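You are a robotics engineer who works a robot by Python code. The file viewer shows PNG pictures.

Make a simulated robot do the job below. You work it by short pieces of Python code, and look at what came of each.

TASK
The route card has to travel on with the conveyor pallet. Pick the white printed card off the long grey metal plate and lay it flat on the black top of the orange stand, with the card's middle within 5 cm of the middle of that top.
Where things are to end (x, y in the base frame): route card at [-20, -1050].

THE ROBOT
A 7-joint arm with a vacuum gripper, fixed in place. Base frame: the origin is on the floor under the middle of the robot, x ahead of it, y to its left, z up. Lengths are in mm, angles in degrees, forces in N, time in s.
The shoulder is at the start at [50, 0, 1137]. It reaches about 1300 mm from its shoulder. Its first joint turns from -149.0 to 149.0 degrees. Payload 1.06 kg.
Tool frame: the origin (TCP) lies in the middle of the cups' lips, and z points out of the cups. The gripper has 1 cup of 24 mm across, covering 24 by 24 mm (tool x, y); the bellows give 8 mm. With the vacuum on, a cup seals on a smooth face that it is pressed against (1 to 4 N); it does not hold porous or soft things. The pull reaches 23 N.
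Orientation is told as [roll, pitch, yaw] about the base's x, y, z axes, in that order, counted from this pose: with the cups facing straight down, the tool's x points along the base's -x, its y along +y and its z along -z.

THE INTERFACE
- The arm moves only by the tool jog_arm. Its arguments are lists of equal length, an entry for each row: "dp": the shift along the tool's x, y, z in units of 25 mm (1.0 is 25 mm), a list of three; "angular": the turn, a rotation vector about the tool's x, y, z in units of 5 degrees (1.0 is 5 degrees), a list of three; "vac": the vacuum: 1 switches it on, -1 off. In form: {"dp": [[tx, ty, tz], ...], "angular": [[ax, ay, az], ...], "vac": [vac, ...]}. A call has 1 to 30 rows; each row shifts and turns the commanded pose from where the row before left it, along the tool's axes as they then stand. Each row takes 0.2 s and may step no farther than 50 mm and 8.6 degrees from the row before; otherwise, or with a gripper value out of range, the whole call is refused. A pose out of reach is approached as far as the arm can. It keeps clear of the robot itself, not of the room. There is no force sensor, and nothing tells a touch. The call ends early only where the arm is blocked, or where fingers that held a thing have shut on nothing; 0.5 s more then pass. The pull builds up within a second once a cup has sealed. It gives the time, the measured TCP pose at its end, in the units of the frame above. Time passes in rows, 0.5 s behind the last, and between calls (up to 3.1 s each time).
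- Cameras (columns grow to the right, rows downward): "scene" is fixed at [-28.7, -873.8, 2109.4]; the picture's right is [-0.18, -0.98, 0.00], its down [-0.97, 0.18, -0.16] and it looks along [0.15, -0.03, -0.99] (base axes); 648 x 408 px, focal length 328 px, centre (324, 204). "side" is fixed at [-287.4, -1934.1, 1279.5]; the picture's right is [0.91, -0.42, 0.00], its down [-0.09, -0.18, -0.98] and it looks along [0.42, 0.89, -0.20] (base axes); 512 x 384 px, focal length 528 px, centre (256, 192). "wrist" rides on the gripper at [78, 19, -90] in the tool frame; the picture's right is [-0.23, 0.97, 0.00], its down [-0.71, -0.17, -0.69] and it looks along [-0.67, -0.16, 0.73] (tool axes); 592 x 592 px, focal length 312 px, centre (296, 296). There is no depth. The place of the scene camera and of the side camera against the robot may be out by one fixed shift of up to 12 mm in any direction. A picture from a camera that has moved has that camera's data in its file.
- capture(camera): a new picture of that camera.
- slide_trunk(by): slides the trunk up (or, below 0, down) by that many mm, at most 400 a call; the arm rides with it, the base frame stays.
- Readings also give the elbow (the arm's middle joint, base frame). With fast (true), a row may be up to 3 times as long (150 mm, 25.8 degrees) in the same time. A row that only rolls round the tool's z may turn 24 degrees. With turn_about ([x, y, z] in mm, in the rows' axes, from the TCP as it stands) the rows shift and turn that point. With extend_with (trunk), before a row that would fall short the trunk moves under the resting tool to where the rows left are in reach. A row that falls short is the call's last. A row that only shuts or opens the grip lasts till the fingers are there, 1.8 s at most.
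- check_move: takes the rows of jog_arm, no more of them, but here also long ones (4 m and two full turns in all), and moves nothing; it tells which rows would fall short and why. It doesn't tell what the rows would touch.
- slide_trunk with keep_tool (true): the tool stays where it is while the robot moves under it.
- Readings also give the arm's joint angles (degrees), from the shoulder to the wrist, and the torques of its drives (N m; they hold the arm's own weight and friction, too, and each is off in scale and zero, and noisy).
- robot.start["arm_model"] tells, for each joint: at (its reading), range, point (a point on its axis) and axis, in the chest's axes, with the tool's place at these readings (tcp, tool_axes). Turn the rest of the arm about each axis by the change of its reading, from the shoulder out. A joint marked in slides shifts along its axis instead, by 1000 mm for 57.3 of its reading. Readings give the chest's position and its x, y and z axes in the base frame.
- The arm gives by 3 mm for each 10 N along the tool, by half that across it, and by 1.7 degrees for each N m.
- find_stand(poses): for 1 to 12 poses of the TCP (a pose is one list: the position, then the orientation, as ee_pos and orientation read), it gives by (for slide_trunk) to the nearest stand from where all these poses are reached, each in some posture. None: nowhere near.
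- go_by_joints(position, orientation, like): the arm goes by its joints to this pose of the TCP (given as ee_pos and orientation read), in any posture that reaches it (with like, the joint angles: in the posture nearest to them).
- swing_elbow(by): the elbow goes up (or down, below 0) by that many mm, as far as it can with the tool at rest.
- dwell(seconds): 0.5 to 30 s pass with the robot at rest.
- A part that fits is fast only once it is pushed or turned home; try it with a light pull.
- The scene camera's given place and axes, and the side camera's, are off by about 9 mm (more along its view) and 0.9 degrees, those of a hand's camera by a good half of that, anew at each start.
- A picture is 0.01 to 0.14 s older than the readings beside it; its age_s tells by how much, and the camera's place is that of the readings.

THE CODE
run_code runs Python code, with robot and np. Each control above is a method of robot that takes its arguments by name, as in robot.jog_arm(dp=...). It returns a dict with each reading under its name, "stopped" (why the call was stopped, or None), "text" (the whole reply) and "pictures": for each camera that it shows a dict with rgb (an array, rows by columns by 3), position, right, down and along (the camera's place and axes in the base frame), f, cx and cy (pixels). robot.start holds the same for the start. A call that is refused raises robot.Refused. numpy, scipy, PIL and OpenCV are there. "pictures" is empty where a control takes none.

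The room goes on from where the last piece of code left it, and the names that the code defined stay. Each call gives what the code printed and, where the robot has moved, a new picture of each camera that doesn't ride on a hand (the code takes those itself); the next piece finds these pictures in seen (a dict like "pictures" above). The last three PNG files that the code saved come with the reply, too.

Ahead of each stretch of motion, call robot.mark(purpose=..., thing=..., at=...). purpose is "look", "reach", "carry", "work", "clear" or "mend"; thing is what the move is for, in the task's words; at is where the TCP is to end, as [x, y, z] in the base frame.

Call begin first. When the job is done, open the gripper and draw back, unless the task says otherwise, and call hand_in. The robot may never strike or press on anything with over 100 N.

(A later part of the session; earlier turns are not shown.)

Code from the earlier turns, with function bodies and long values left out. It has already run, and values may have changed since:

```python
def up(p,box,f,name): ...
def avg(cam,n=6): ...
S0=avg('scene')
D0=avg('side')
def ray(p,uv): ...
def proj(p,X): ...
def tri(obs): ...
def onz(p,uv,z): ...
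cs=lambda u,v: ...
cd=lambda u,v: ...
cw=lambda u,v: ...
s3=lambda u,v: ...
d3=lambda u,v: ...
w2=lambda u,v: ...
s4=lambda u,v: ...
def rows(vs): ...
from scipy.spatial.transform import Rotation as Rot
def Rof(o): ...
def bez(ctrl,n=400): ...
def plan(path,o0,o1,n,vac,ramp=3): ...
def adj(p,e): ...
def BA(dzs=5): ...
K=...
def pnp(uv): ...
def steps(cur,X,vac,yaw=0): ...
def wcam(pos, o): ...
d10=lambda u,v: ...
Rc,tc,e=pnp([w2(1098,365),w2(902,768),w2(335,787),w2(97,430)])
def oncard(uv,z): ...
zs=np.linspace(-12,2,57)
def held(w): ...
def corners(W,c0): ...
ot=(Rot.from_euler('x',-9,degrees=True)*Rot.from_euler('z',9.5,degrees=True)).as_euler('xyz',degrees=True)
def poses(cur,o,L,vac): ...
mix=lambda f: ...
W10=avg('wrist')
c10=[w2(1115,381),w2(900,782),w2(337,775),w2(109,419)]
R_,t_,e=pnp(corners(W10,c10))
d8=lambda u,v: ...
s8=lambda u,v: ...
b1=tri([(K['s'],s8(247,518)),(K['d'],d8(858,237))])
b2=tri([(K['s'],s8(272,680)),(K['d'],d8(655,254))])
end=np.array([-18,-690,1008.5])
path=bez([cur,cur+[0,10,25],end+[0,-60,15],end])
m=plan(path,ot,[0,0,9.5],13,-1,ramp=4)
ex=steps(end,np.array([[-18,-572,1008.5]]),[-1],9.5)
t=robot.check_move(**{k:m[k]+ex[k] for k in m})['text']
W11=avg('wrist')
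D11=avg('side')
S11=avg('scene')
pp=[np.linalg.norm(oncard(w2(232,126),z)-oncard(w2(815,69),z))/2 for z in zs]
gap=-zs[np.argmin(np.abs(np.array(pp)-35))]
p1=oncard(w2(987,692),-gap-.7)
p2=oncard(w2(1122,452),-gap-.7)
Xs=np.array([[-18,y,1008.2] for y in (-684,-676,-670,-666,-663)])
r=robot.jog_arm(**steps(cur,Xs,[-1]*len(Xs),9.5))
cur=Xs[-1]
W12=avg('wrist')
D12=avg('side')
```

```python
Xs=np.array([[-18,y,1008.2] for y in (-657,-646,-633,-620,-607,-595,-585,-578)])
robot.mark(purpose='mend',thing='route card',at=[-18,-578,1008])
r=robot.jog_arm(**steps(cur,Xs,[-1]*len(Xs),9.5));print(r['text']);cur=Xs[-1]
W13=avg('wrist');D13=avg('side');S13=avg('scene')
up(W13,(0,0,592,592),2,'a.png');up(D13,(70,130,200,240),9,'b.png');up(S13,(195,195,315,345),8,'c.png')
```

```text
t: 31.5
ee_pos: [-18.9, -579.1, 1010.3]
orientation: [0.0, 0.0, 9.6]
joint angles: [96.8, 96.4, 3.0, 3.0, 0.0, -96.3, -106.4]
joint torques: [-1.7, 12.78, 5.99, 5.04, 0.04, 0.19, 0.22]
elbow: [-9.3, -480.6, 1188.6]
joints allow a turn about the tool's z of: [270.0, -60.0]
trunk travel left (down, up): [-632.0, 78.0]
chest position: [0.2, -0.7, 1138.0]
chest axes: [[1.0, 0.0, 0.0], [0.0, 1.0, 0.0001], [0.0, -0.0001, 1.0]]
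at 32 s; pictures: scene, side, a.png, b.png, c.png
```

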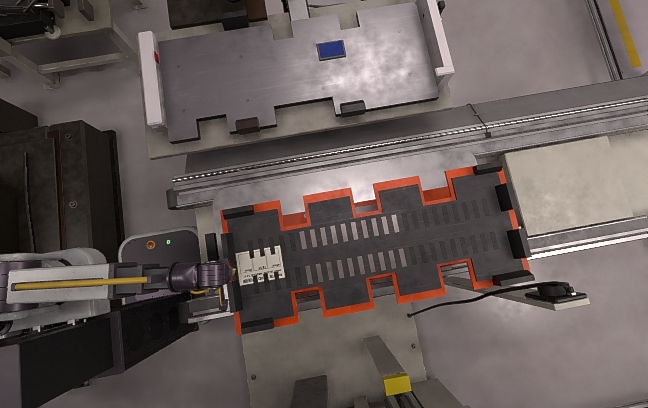

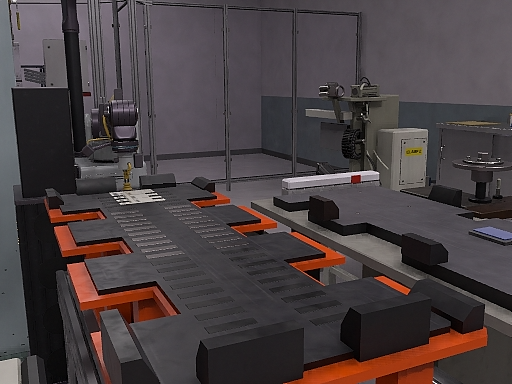

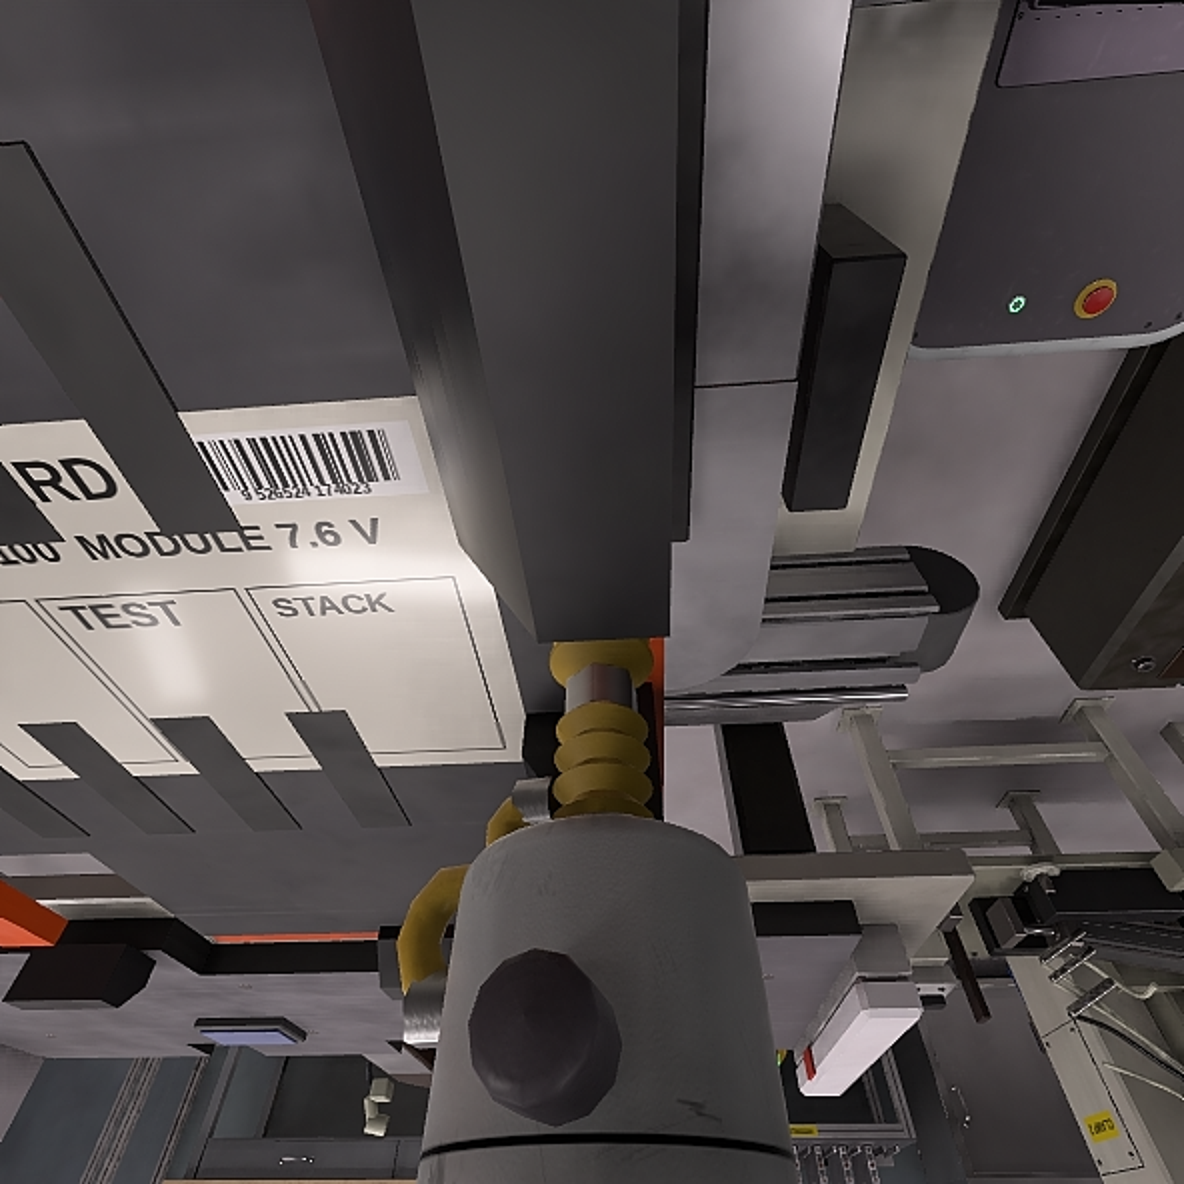

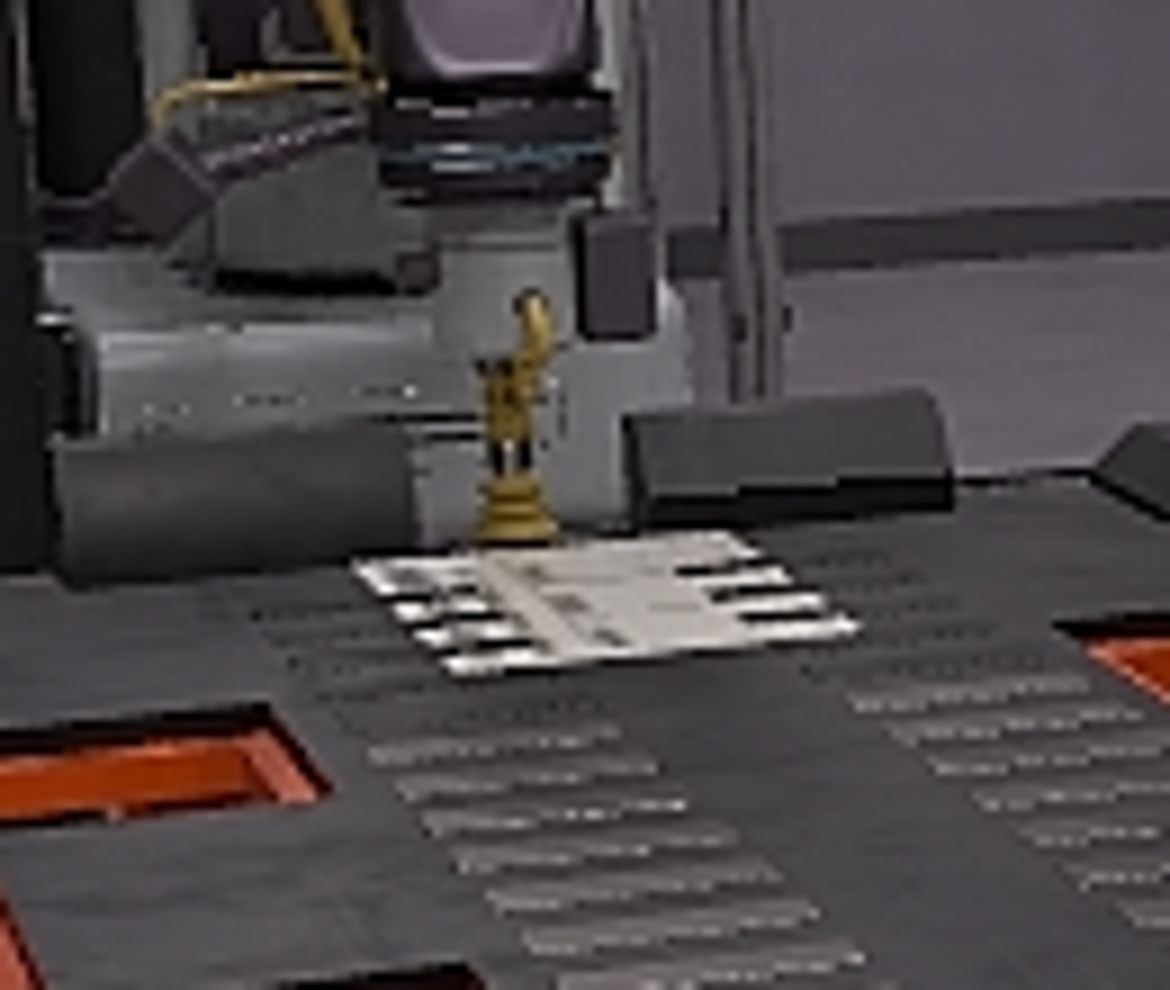

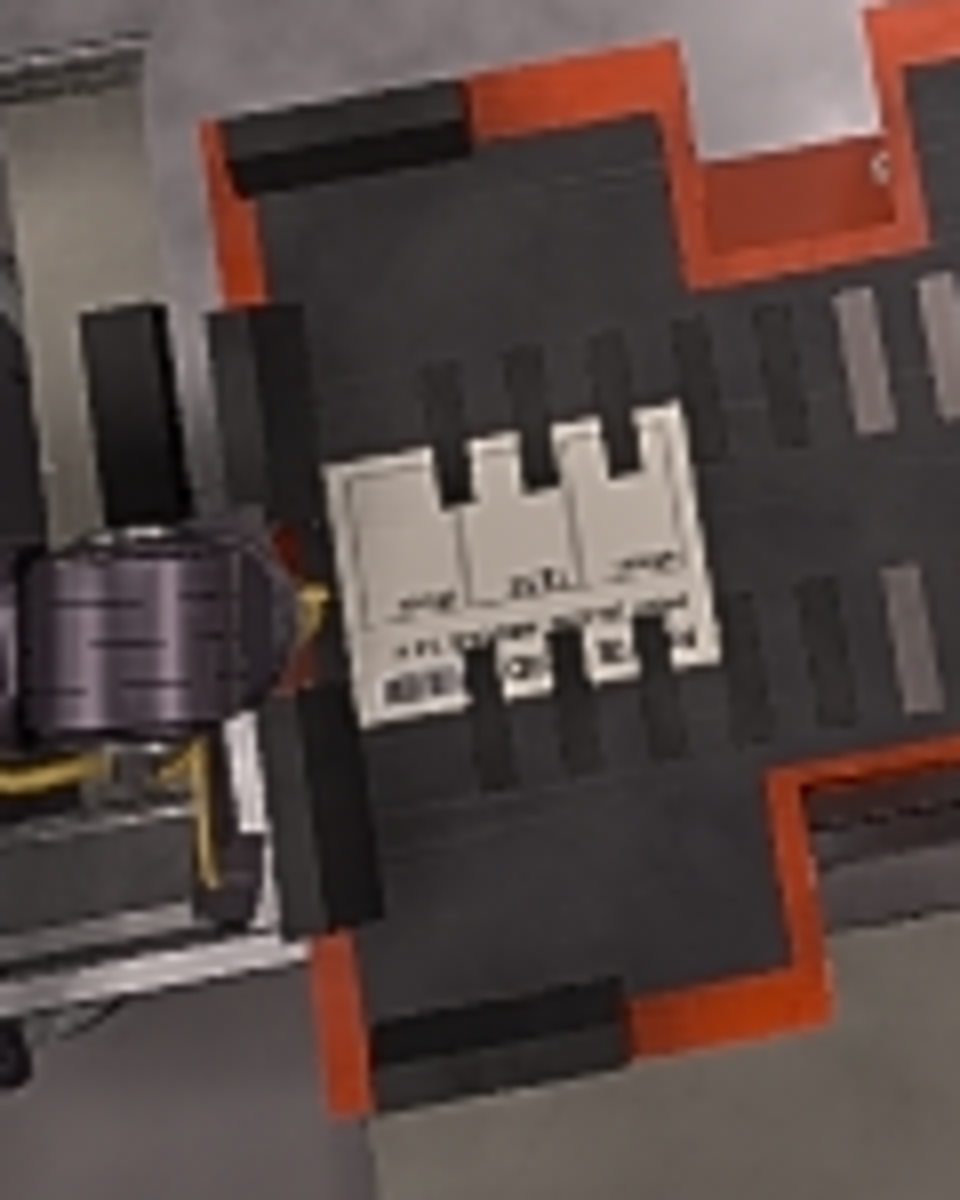

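```python
Xs=np.array([[-18,-580,1015],[-18,-595,1023],[-18,-625,1026],[-18,-655,1023],[-18,-670,1016],[-18,-672,1009],[-18,-672,1005.5],[-18,-672,1004.5],[-18,-676,1004.5],[-18,-686,1004.5],[-18,-697,1004.5]])
robot.mark(purpose='mend',thing='route card',at=Xs[-1].tolist())
r=robot.jog_arm(**steps(cur,Xs,[-1]*len(Xs),9.5));print(r['text']);cur=Xs[-1]
W14=avg('wrist');D14=avg('side');S14=avg('scene')
up(W14,(0,0,592,592),2,'a.png');up(D14,(70,130,200,240),9,'b.png')
```

```text
t: 34.2
ee_pos: [-19.7, -698.2, 1006.6]
orientation: [0.0, 0.0, 9.6]
joint angles: [95.6, 95.1, 6.4, 6.4, 0.0, -95.1, -105.2]
joint torques: [-1.08, 15.72, 5.82, 4.67, 0.06, 0.25, 0.19]
elbow: [-10.4, -598.9, 1192.8]
joints allow a turn about the tool's z of: [270.0, -60.0]
trunk travel left (down, up): [-632.0, 78.0]
chest position: [0.2, -0.5, 1138.0]
chest axes: [[1.0, 0.0, 0.0], [0.0, 1.0, -0.0001], [0.0, 0.0001, 1.0]]
at 34 s; pictures: scene, side, a.png, b.png
```

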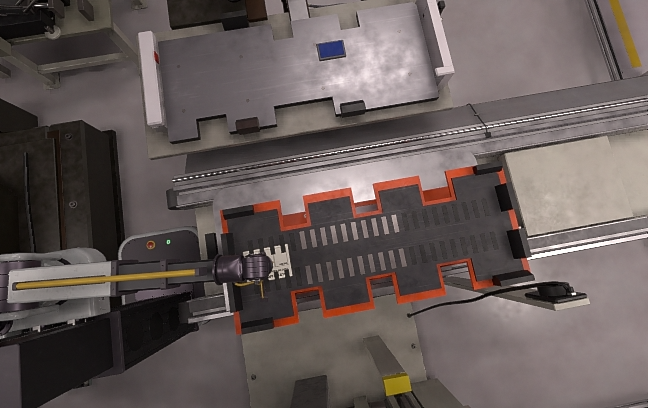

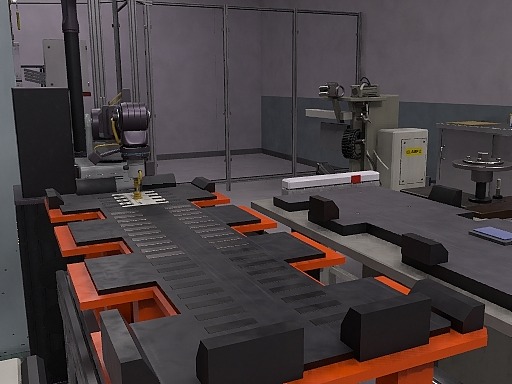

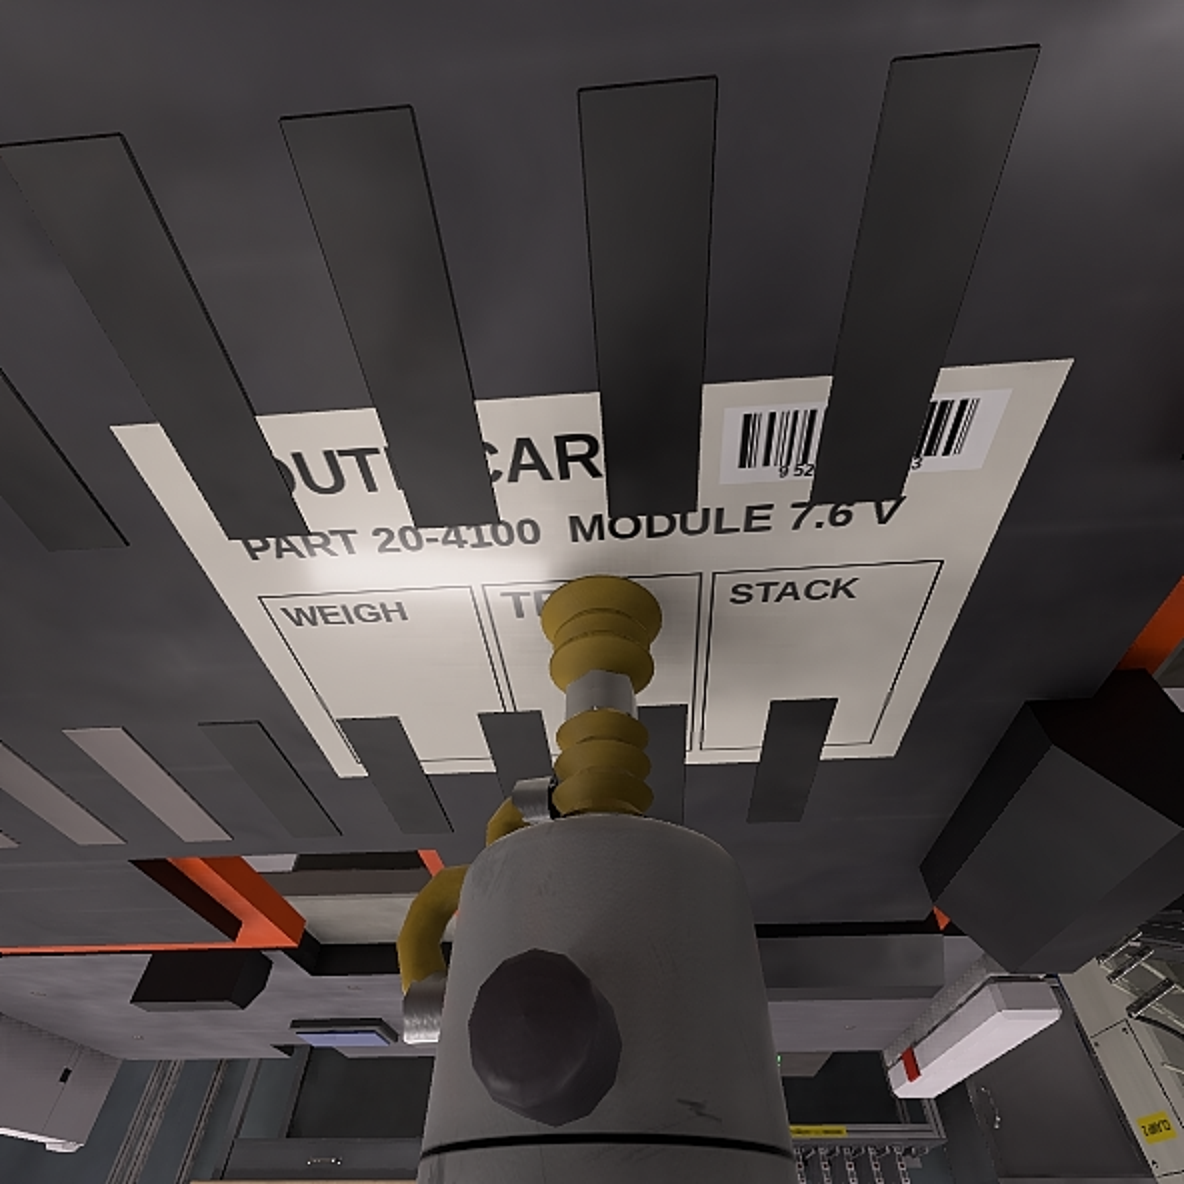

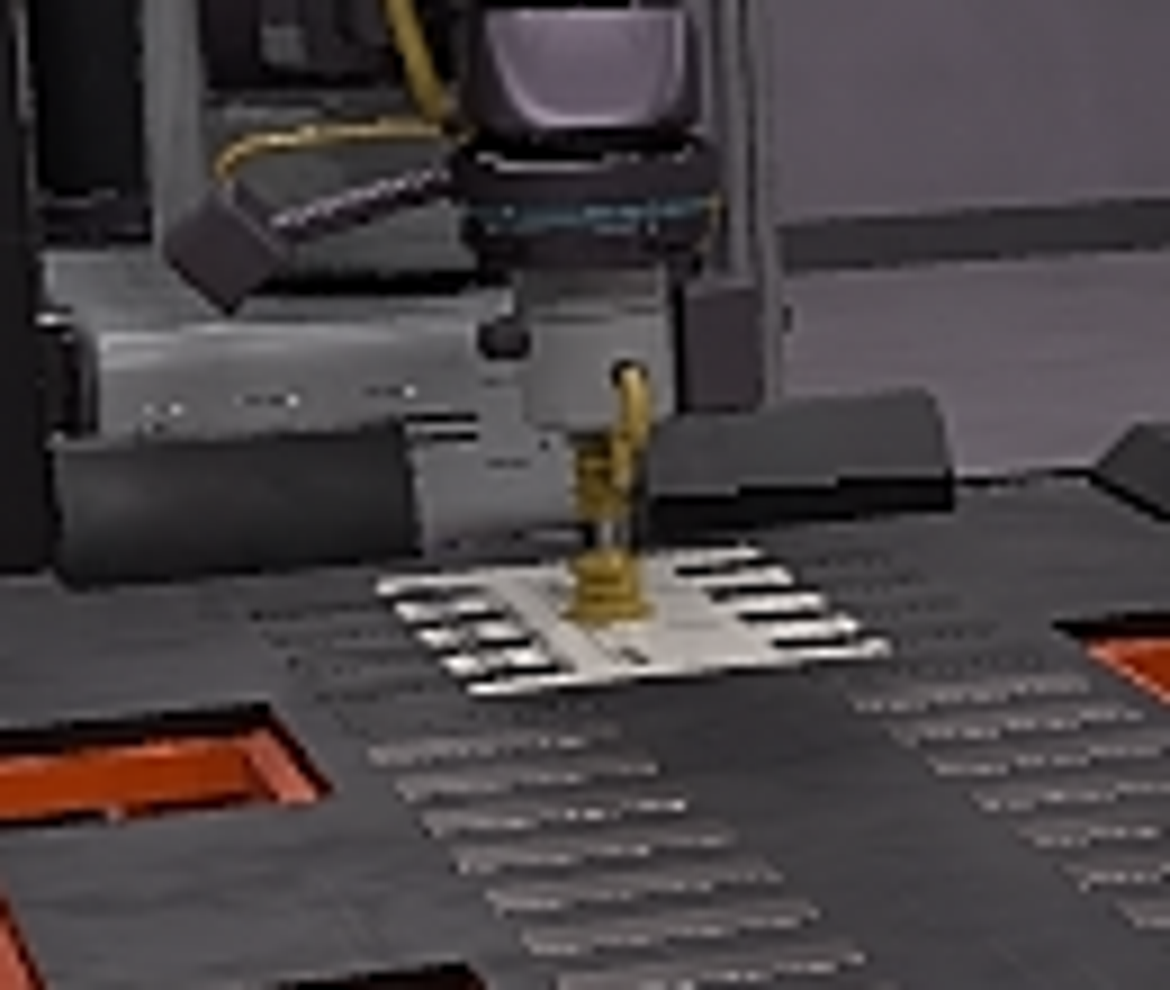

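```python
end=np.array([-18.5,-1052,1004.5])
m=plan(bez([cur,end]),[0,0,9.5],[0,0,9.5],18,-1,ramp=3)
robot.mark(purpose='mend',thing='route card',at=end.tolist())
r=robot.jog_arm(**m);print(r['text']);cur=end
W15=avg('wrist');D15=avg('side')
up(W15,(0,0,592,592),2,'a.png');up(D15,(120,160,250,280),8,'b.png')
```

```text
t: 38.2
ee_pos: [-20.1, -1053.4, 1007.2]
orientation: [0.1, 0.0, 9.6]
joint angles: [93.8, 93.4, 16.5, 16.5, 0.0, -93.3, -103.3]
joint torques: [-1.9, 25.26, 4.4, 4.14, 0.11, 0.39, 0.23]
elbow: [-13.1, -950.2, 1195.5]
joints allow a turn about the tool's z of: [270.0, -60.0]
trunk travel left (down, up): [-632.0, 78.0]
chest position: [0.2, -0.6, 1138.0]
chest axes: [[1.0, 0.0, 0.0], [0.0, 1.0, 0.0], [0.0, 0.0, 1.0]]
at 38 s; pictures: scene, side, a.png, b.png
```

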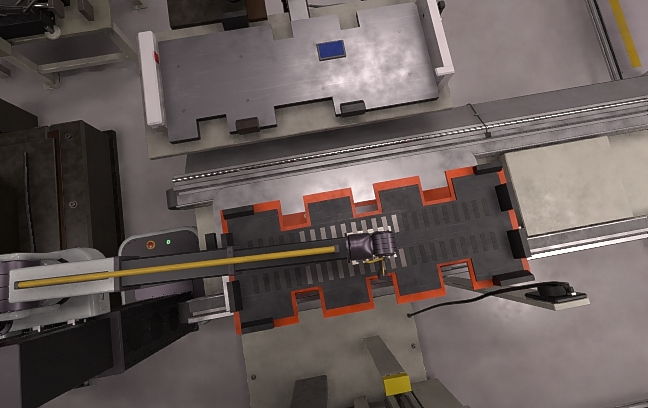

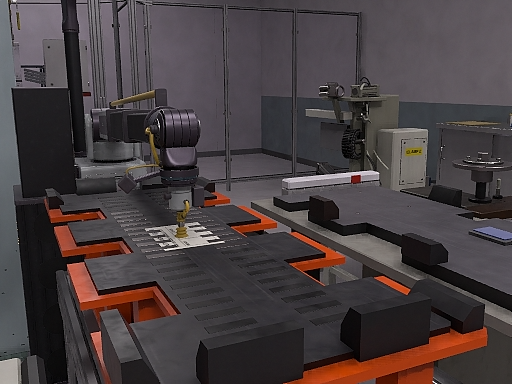

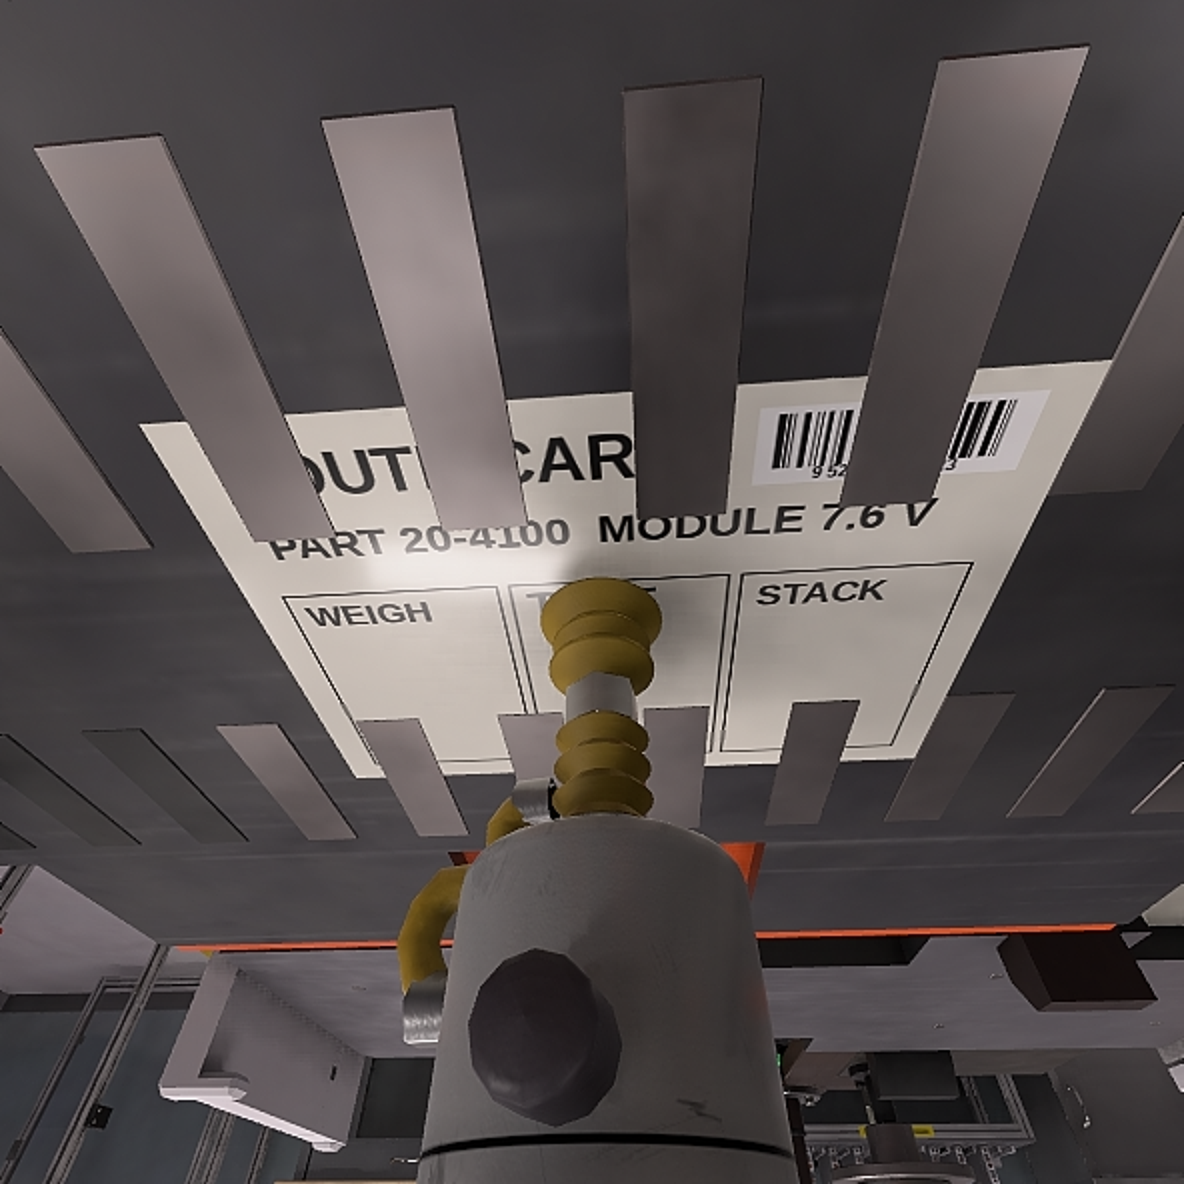

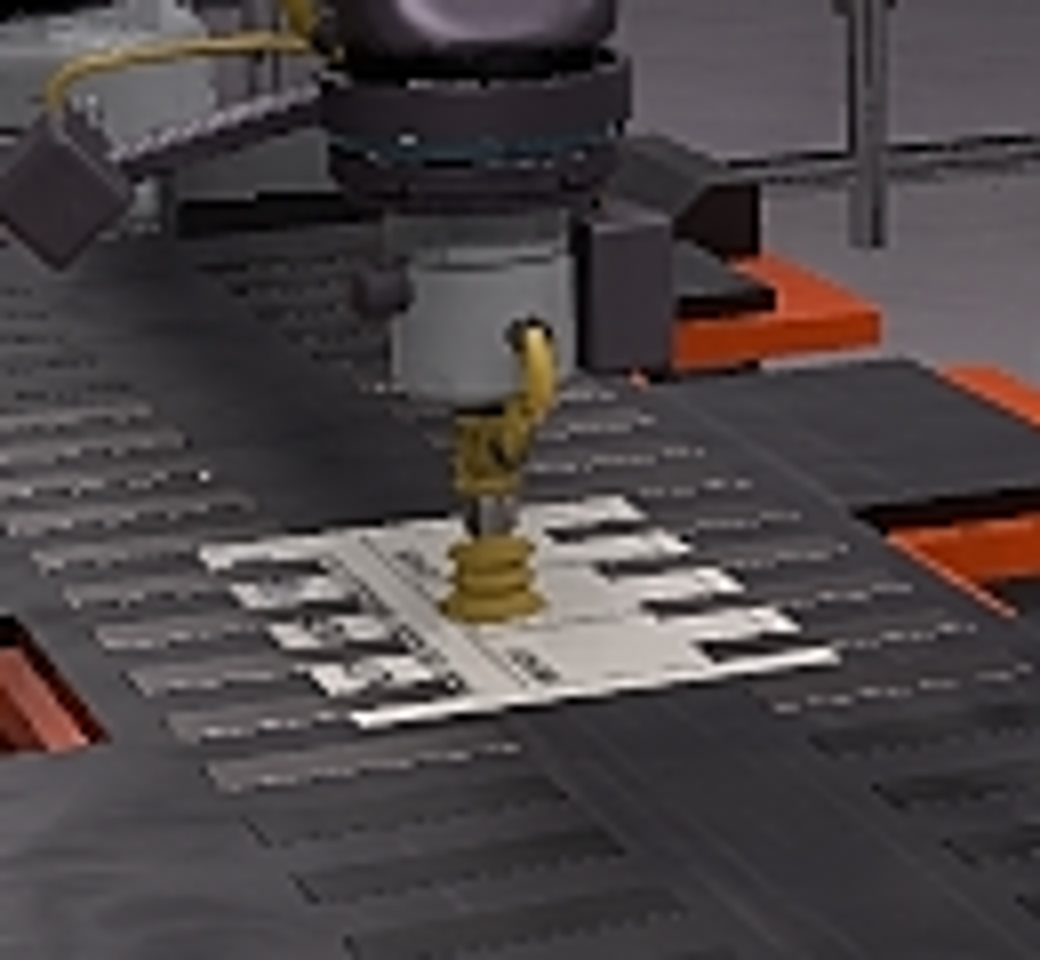

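```python
end=np.array([-18.5,-930,1190])
m=plan(bez([cur,cur+[0,0,70],cur+[0,10,150],end]),[0,0,9.5],[0,0,9.5],9,-1,ramp=3)
robot.mark(purpose='clear',thing='route card',at=end.tolist())
r=robot.jog_arm(**m);print(r['text']);cur=end
W16=avg('wrist');D16=avg('side');S16=avg('scene')
up(W16,(0,0,592,592),2,'a.png');up(D16,(120,160,250,280),8,'b.png');up(S16,(210,150,545,345),4,'c.png')
e8=lambda u,v:(120+u/8,160+v/8)
cc=np.array([onz(K['d'],e8(*u),1009.5) for u in[(195,548),(620,494),(845,657),(360,728)]]);print(cc,cc.mean(0))
```

```text
t: 40.5
ee_pos: [-19.0, -929.9, 1191.8]
orientation: [0.1, 0.0, 9.6]
joint angles: [94.3, 104.9, 13.9, 13.9, 0.0, -104.8, -103.8]
joint torques: [-1.85, 23.21, 11.4, 8.14, 0.08, 0.1, 0.24]
elbow: [-10.4, -835.0, 1357.5]
joints allow a turn about the tool's z of: [270.0, -60.0]
trunk travel left (down, up): [-632.0, 78.0]
chest position: [0.2, -0.8, 1138.0]
chest axes: [[1.0, 0.0, 0.0], [0.0, 1.0, 0.0002], [0.0, -0.0002, 1.0]]
[[  -67.3  -969.7  1009.5]
 [   39.   -967.2  1009.5]
 [   37.7 -1119.   1009.5]
 [  -69.4 -1120.9  1009.5]] [  -15.  -1044.2  1009.5]
at 41 s; pictures: scene, side, a.png, b.png, c.png
```

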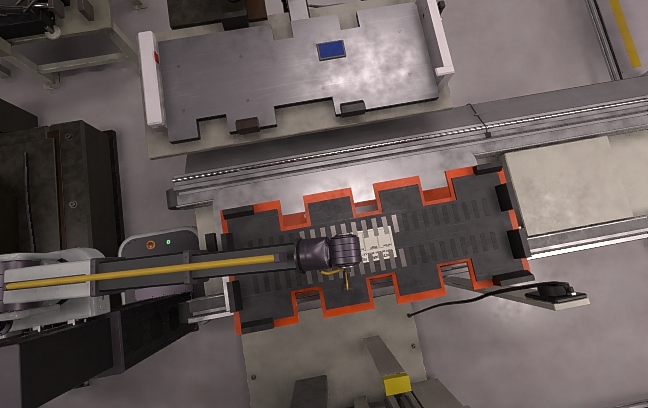

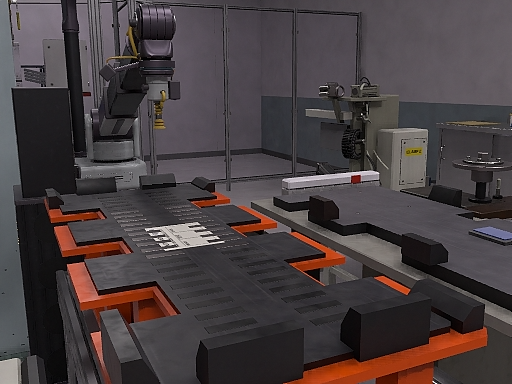

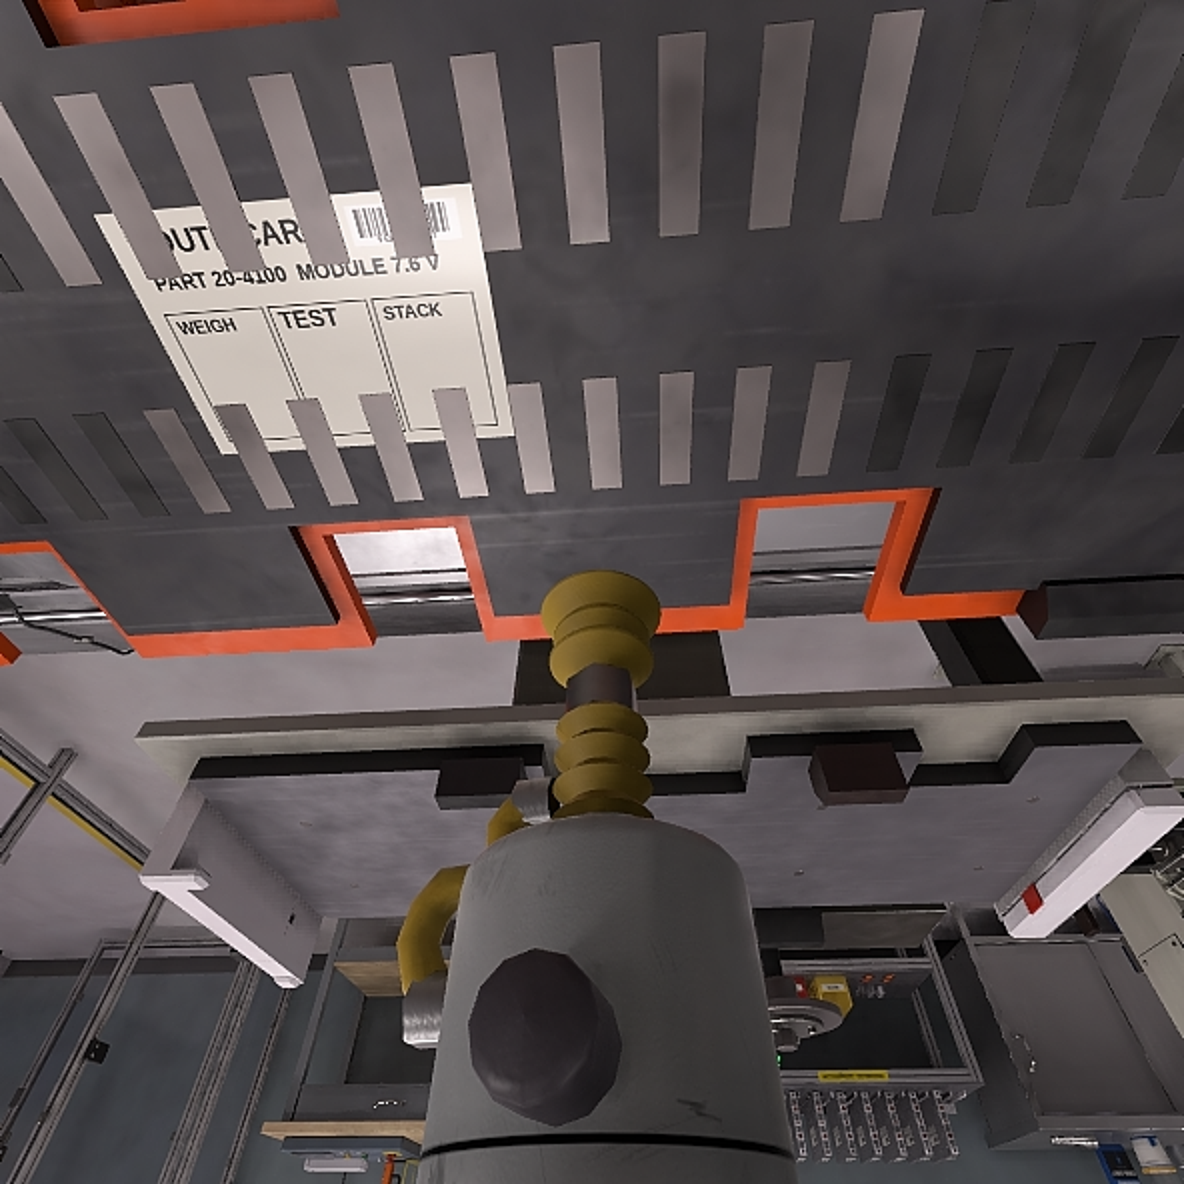

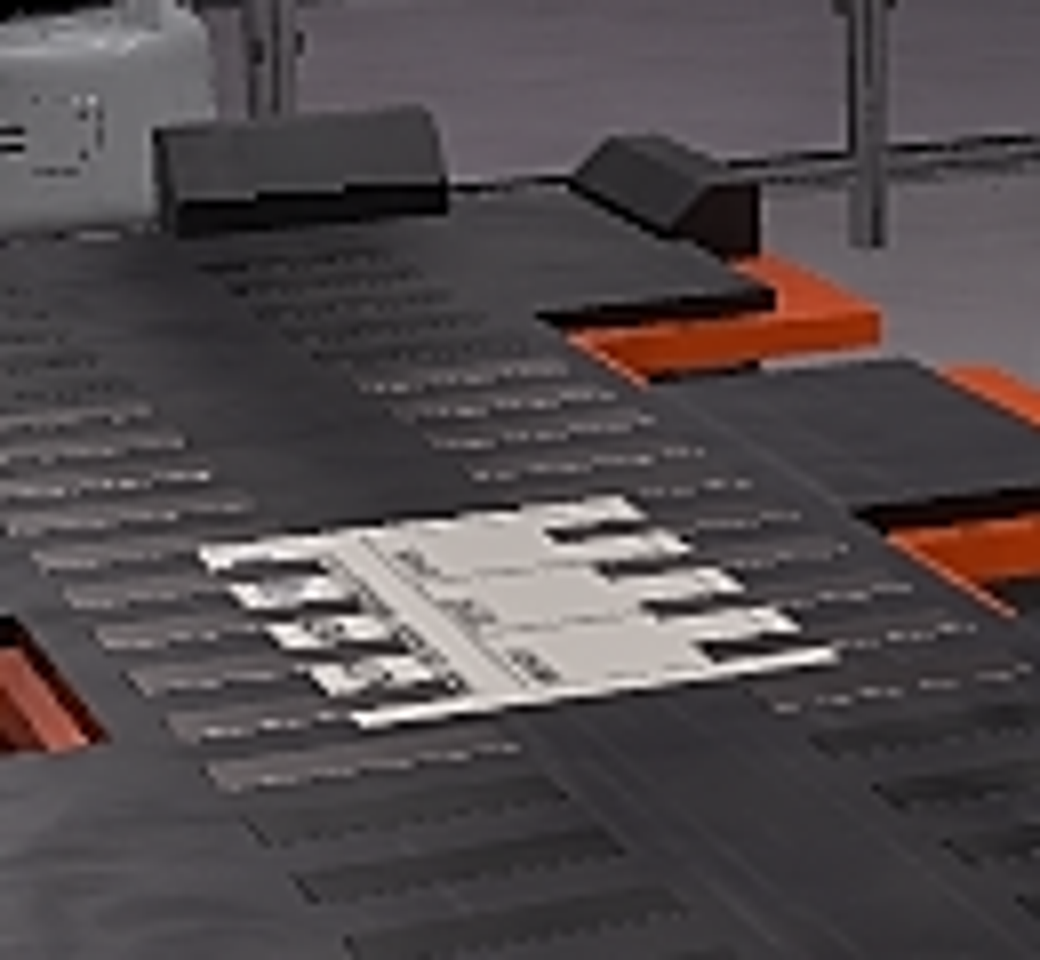

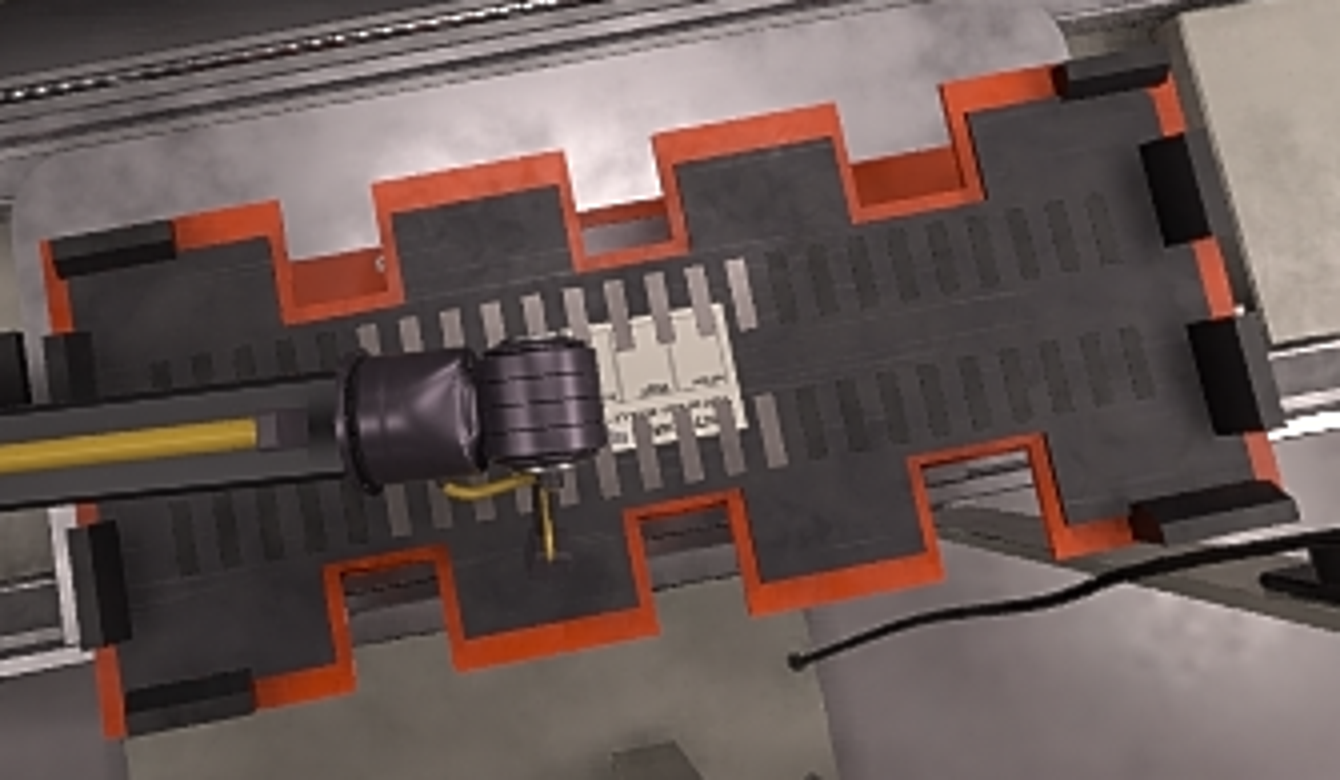

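Request:
hand_in()

```text
Handed in.
```

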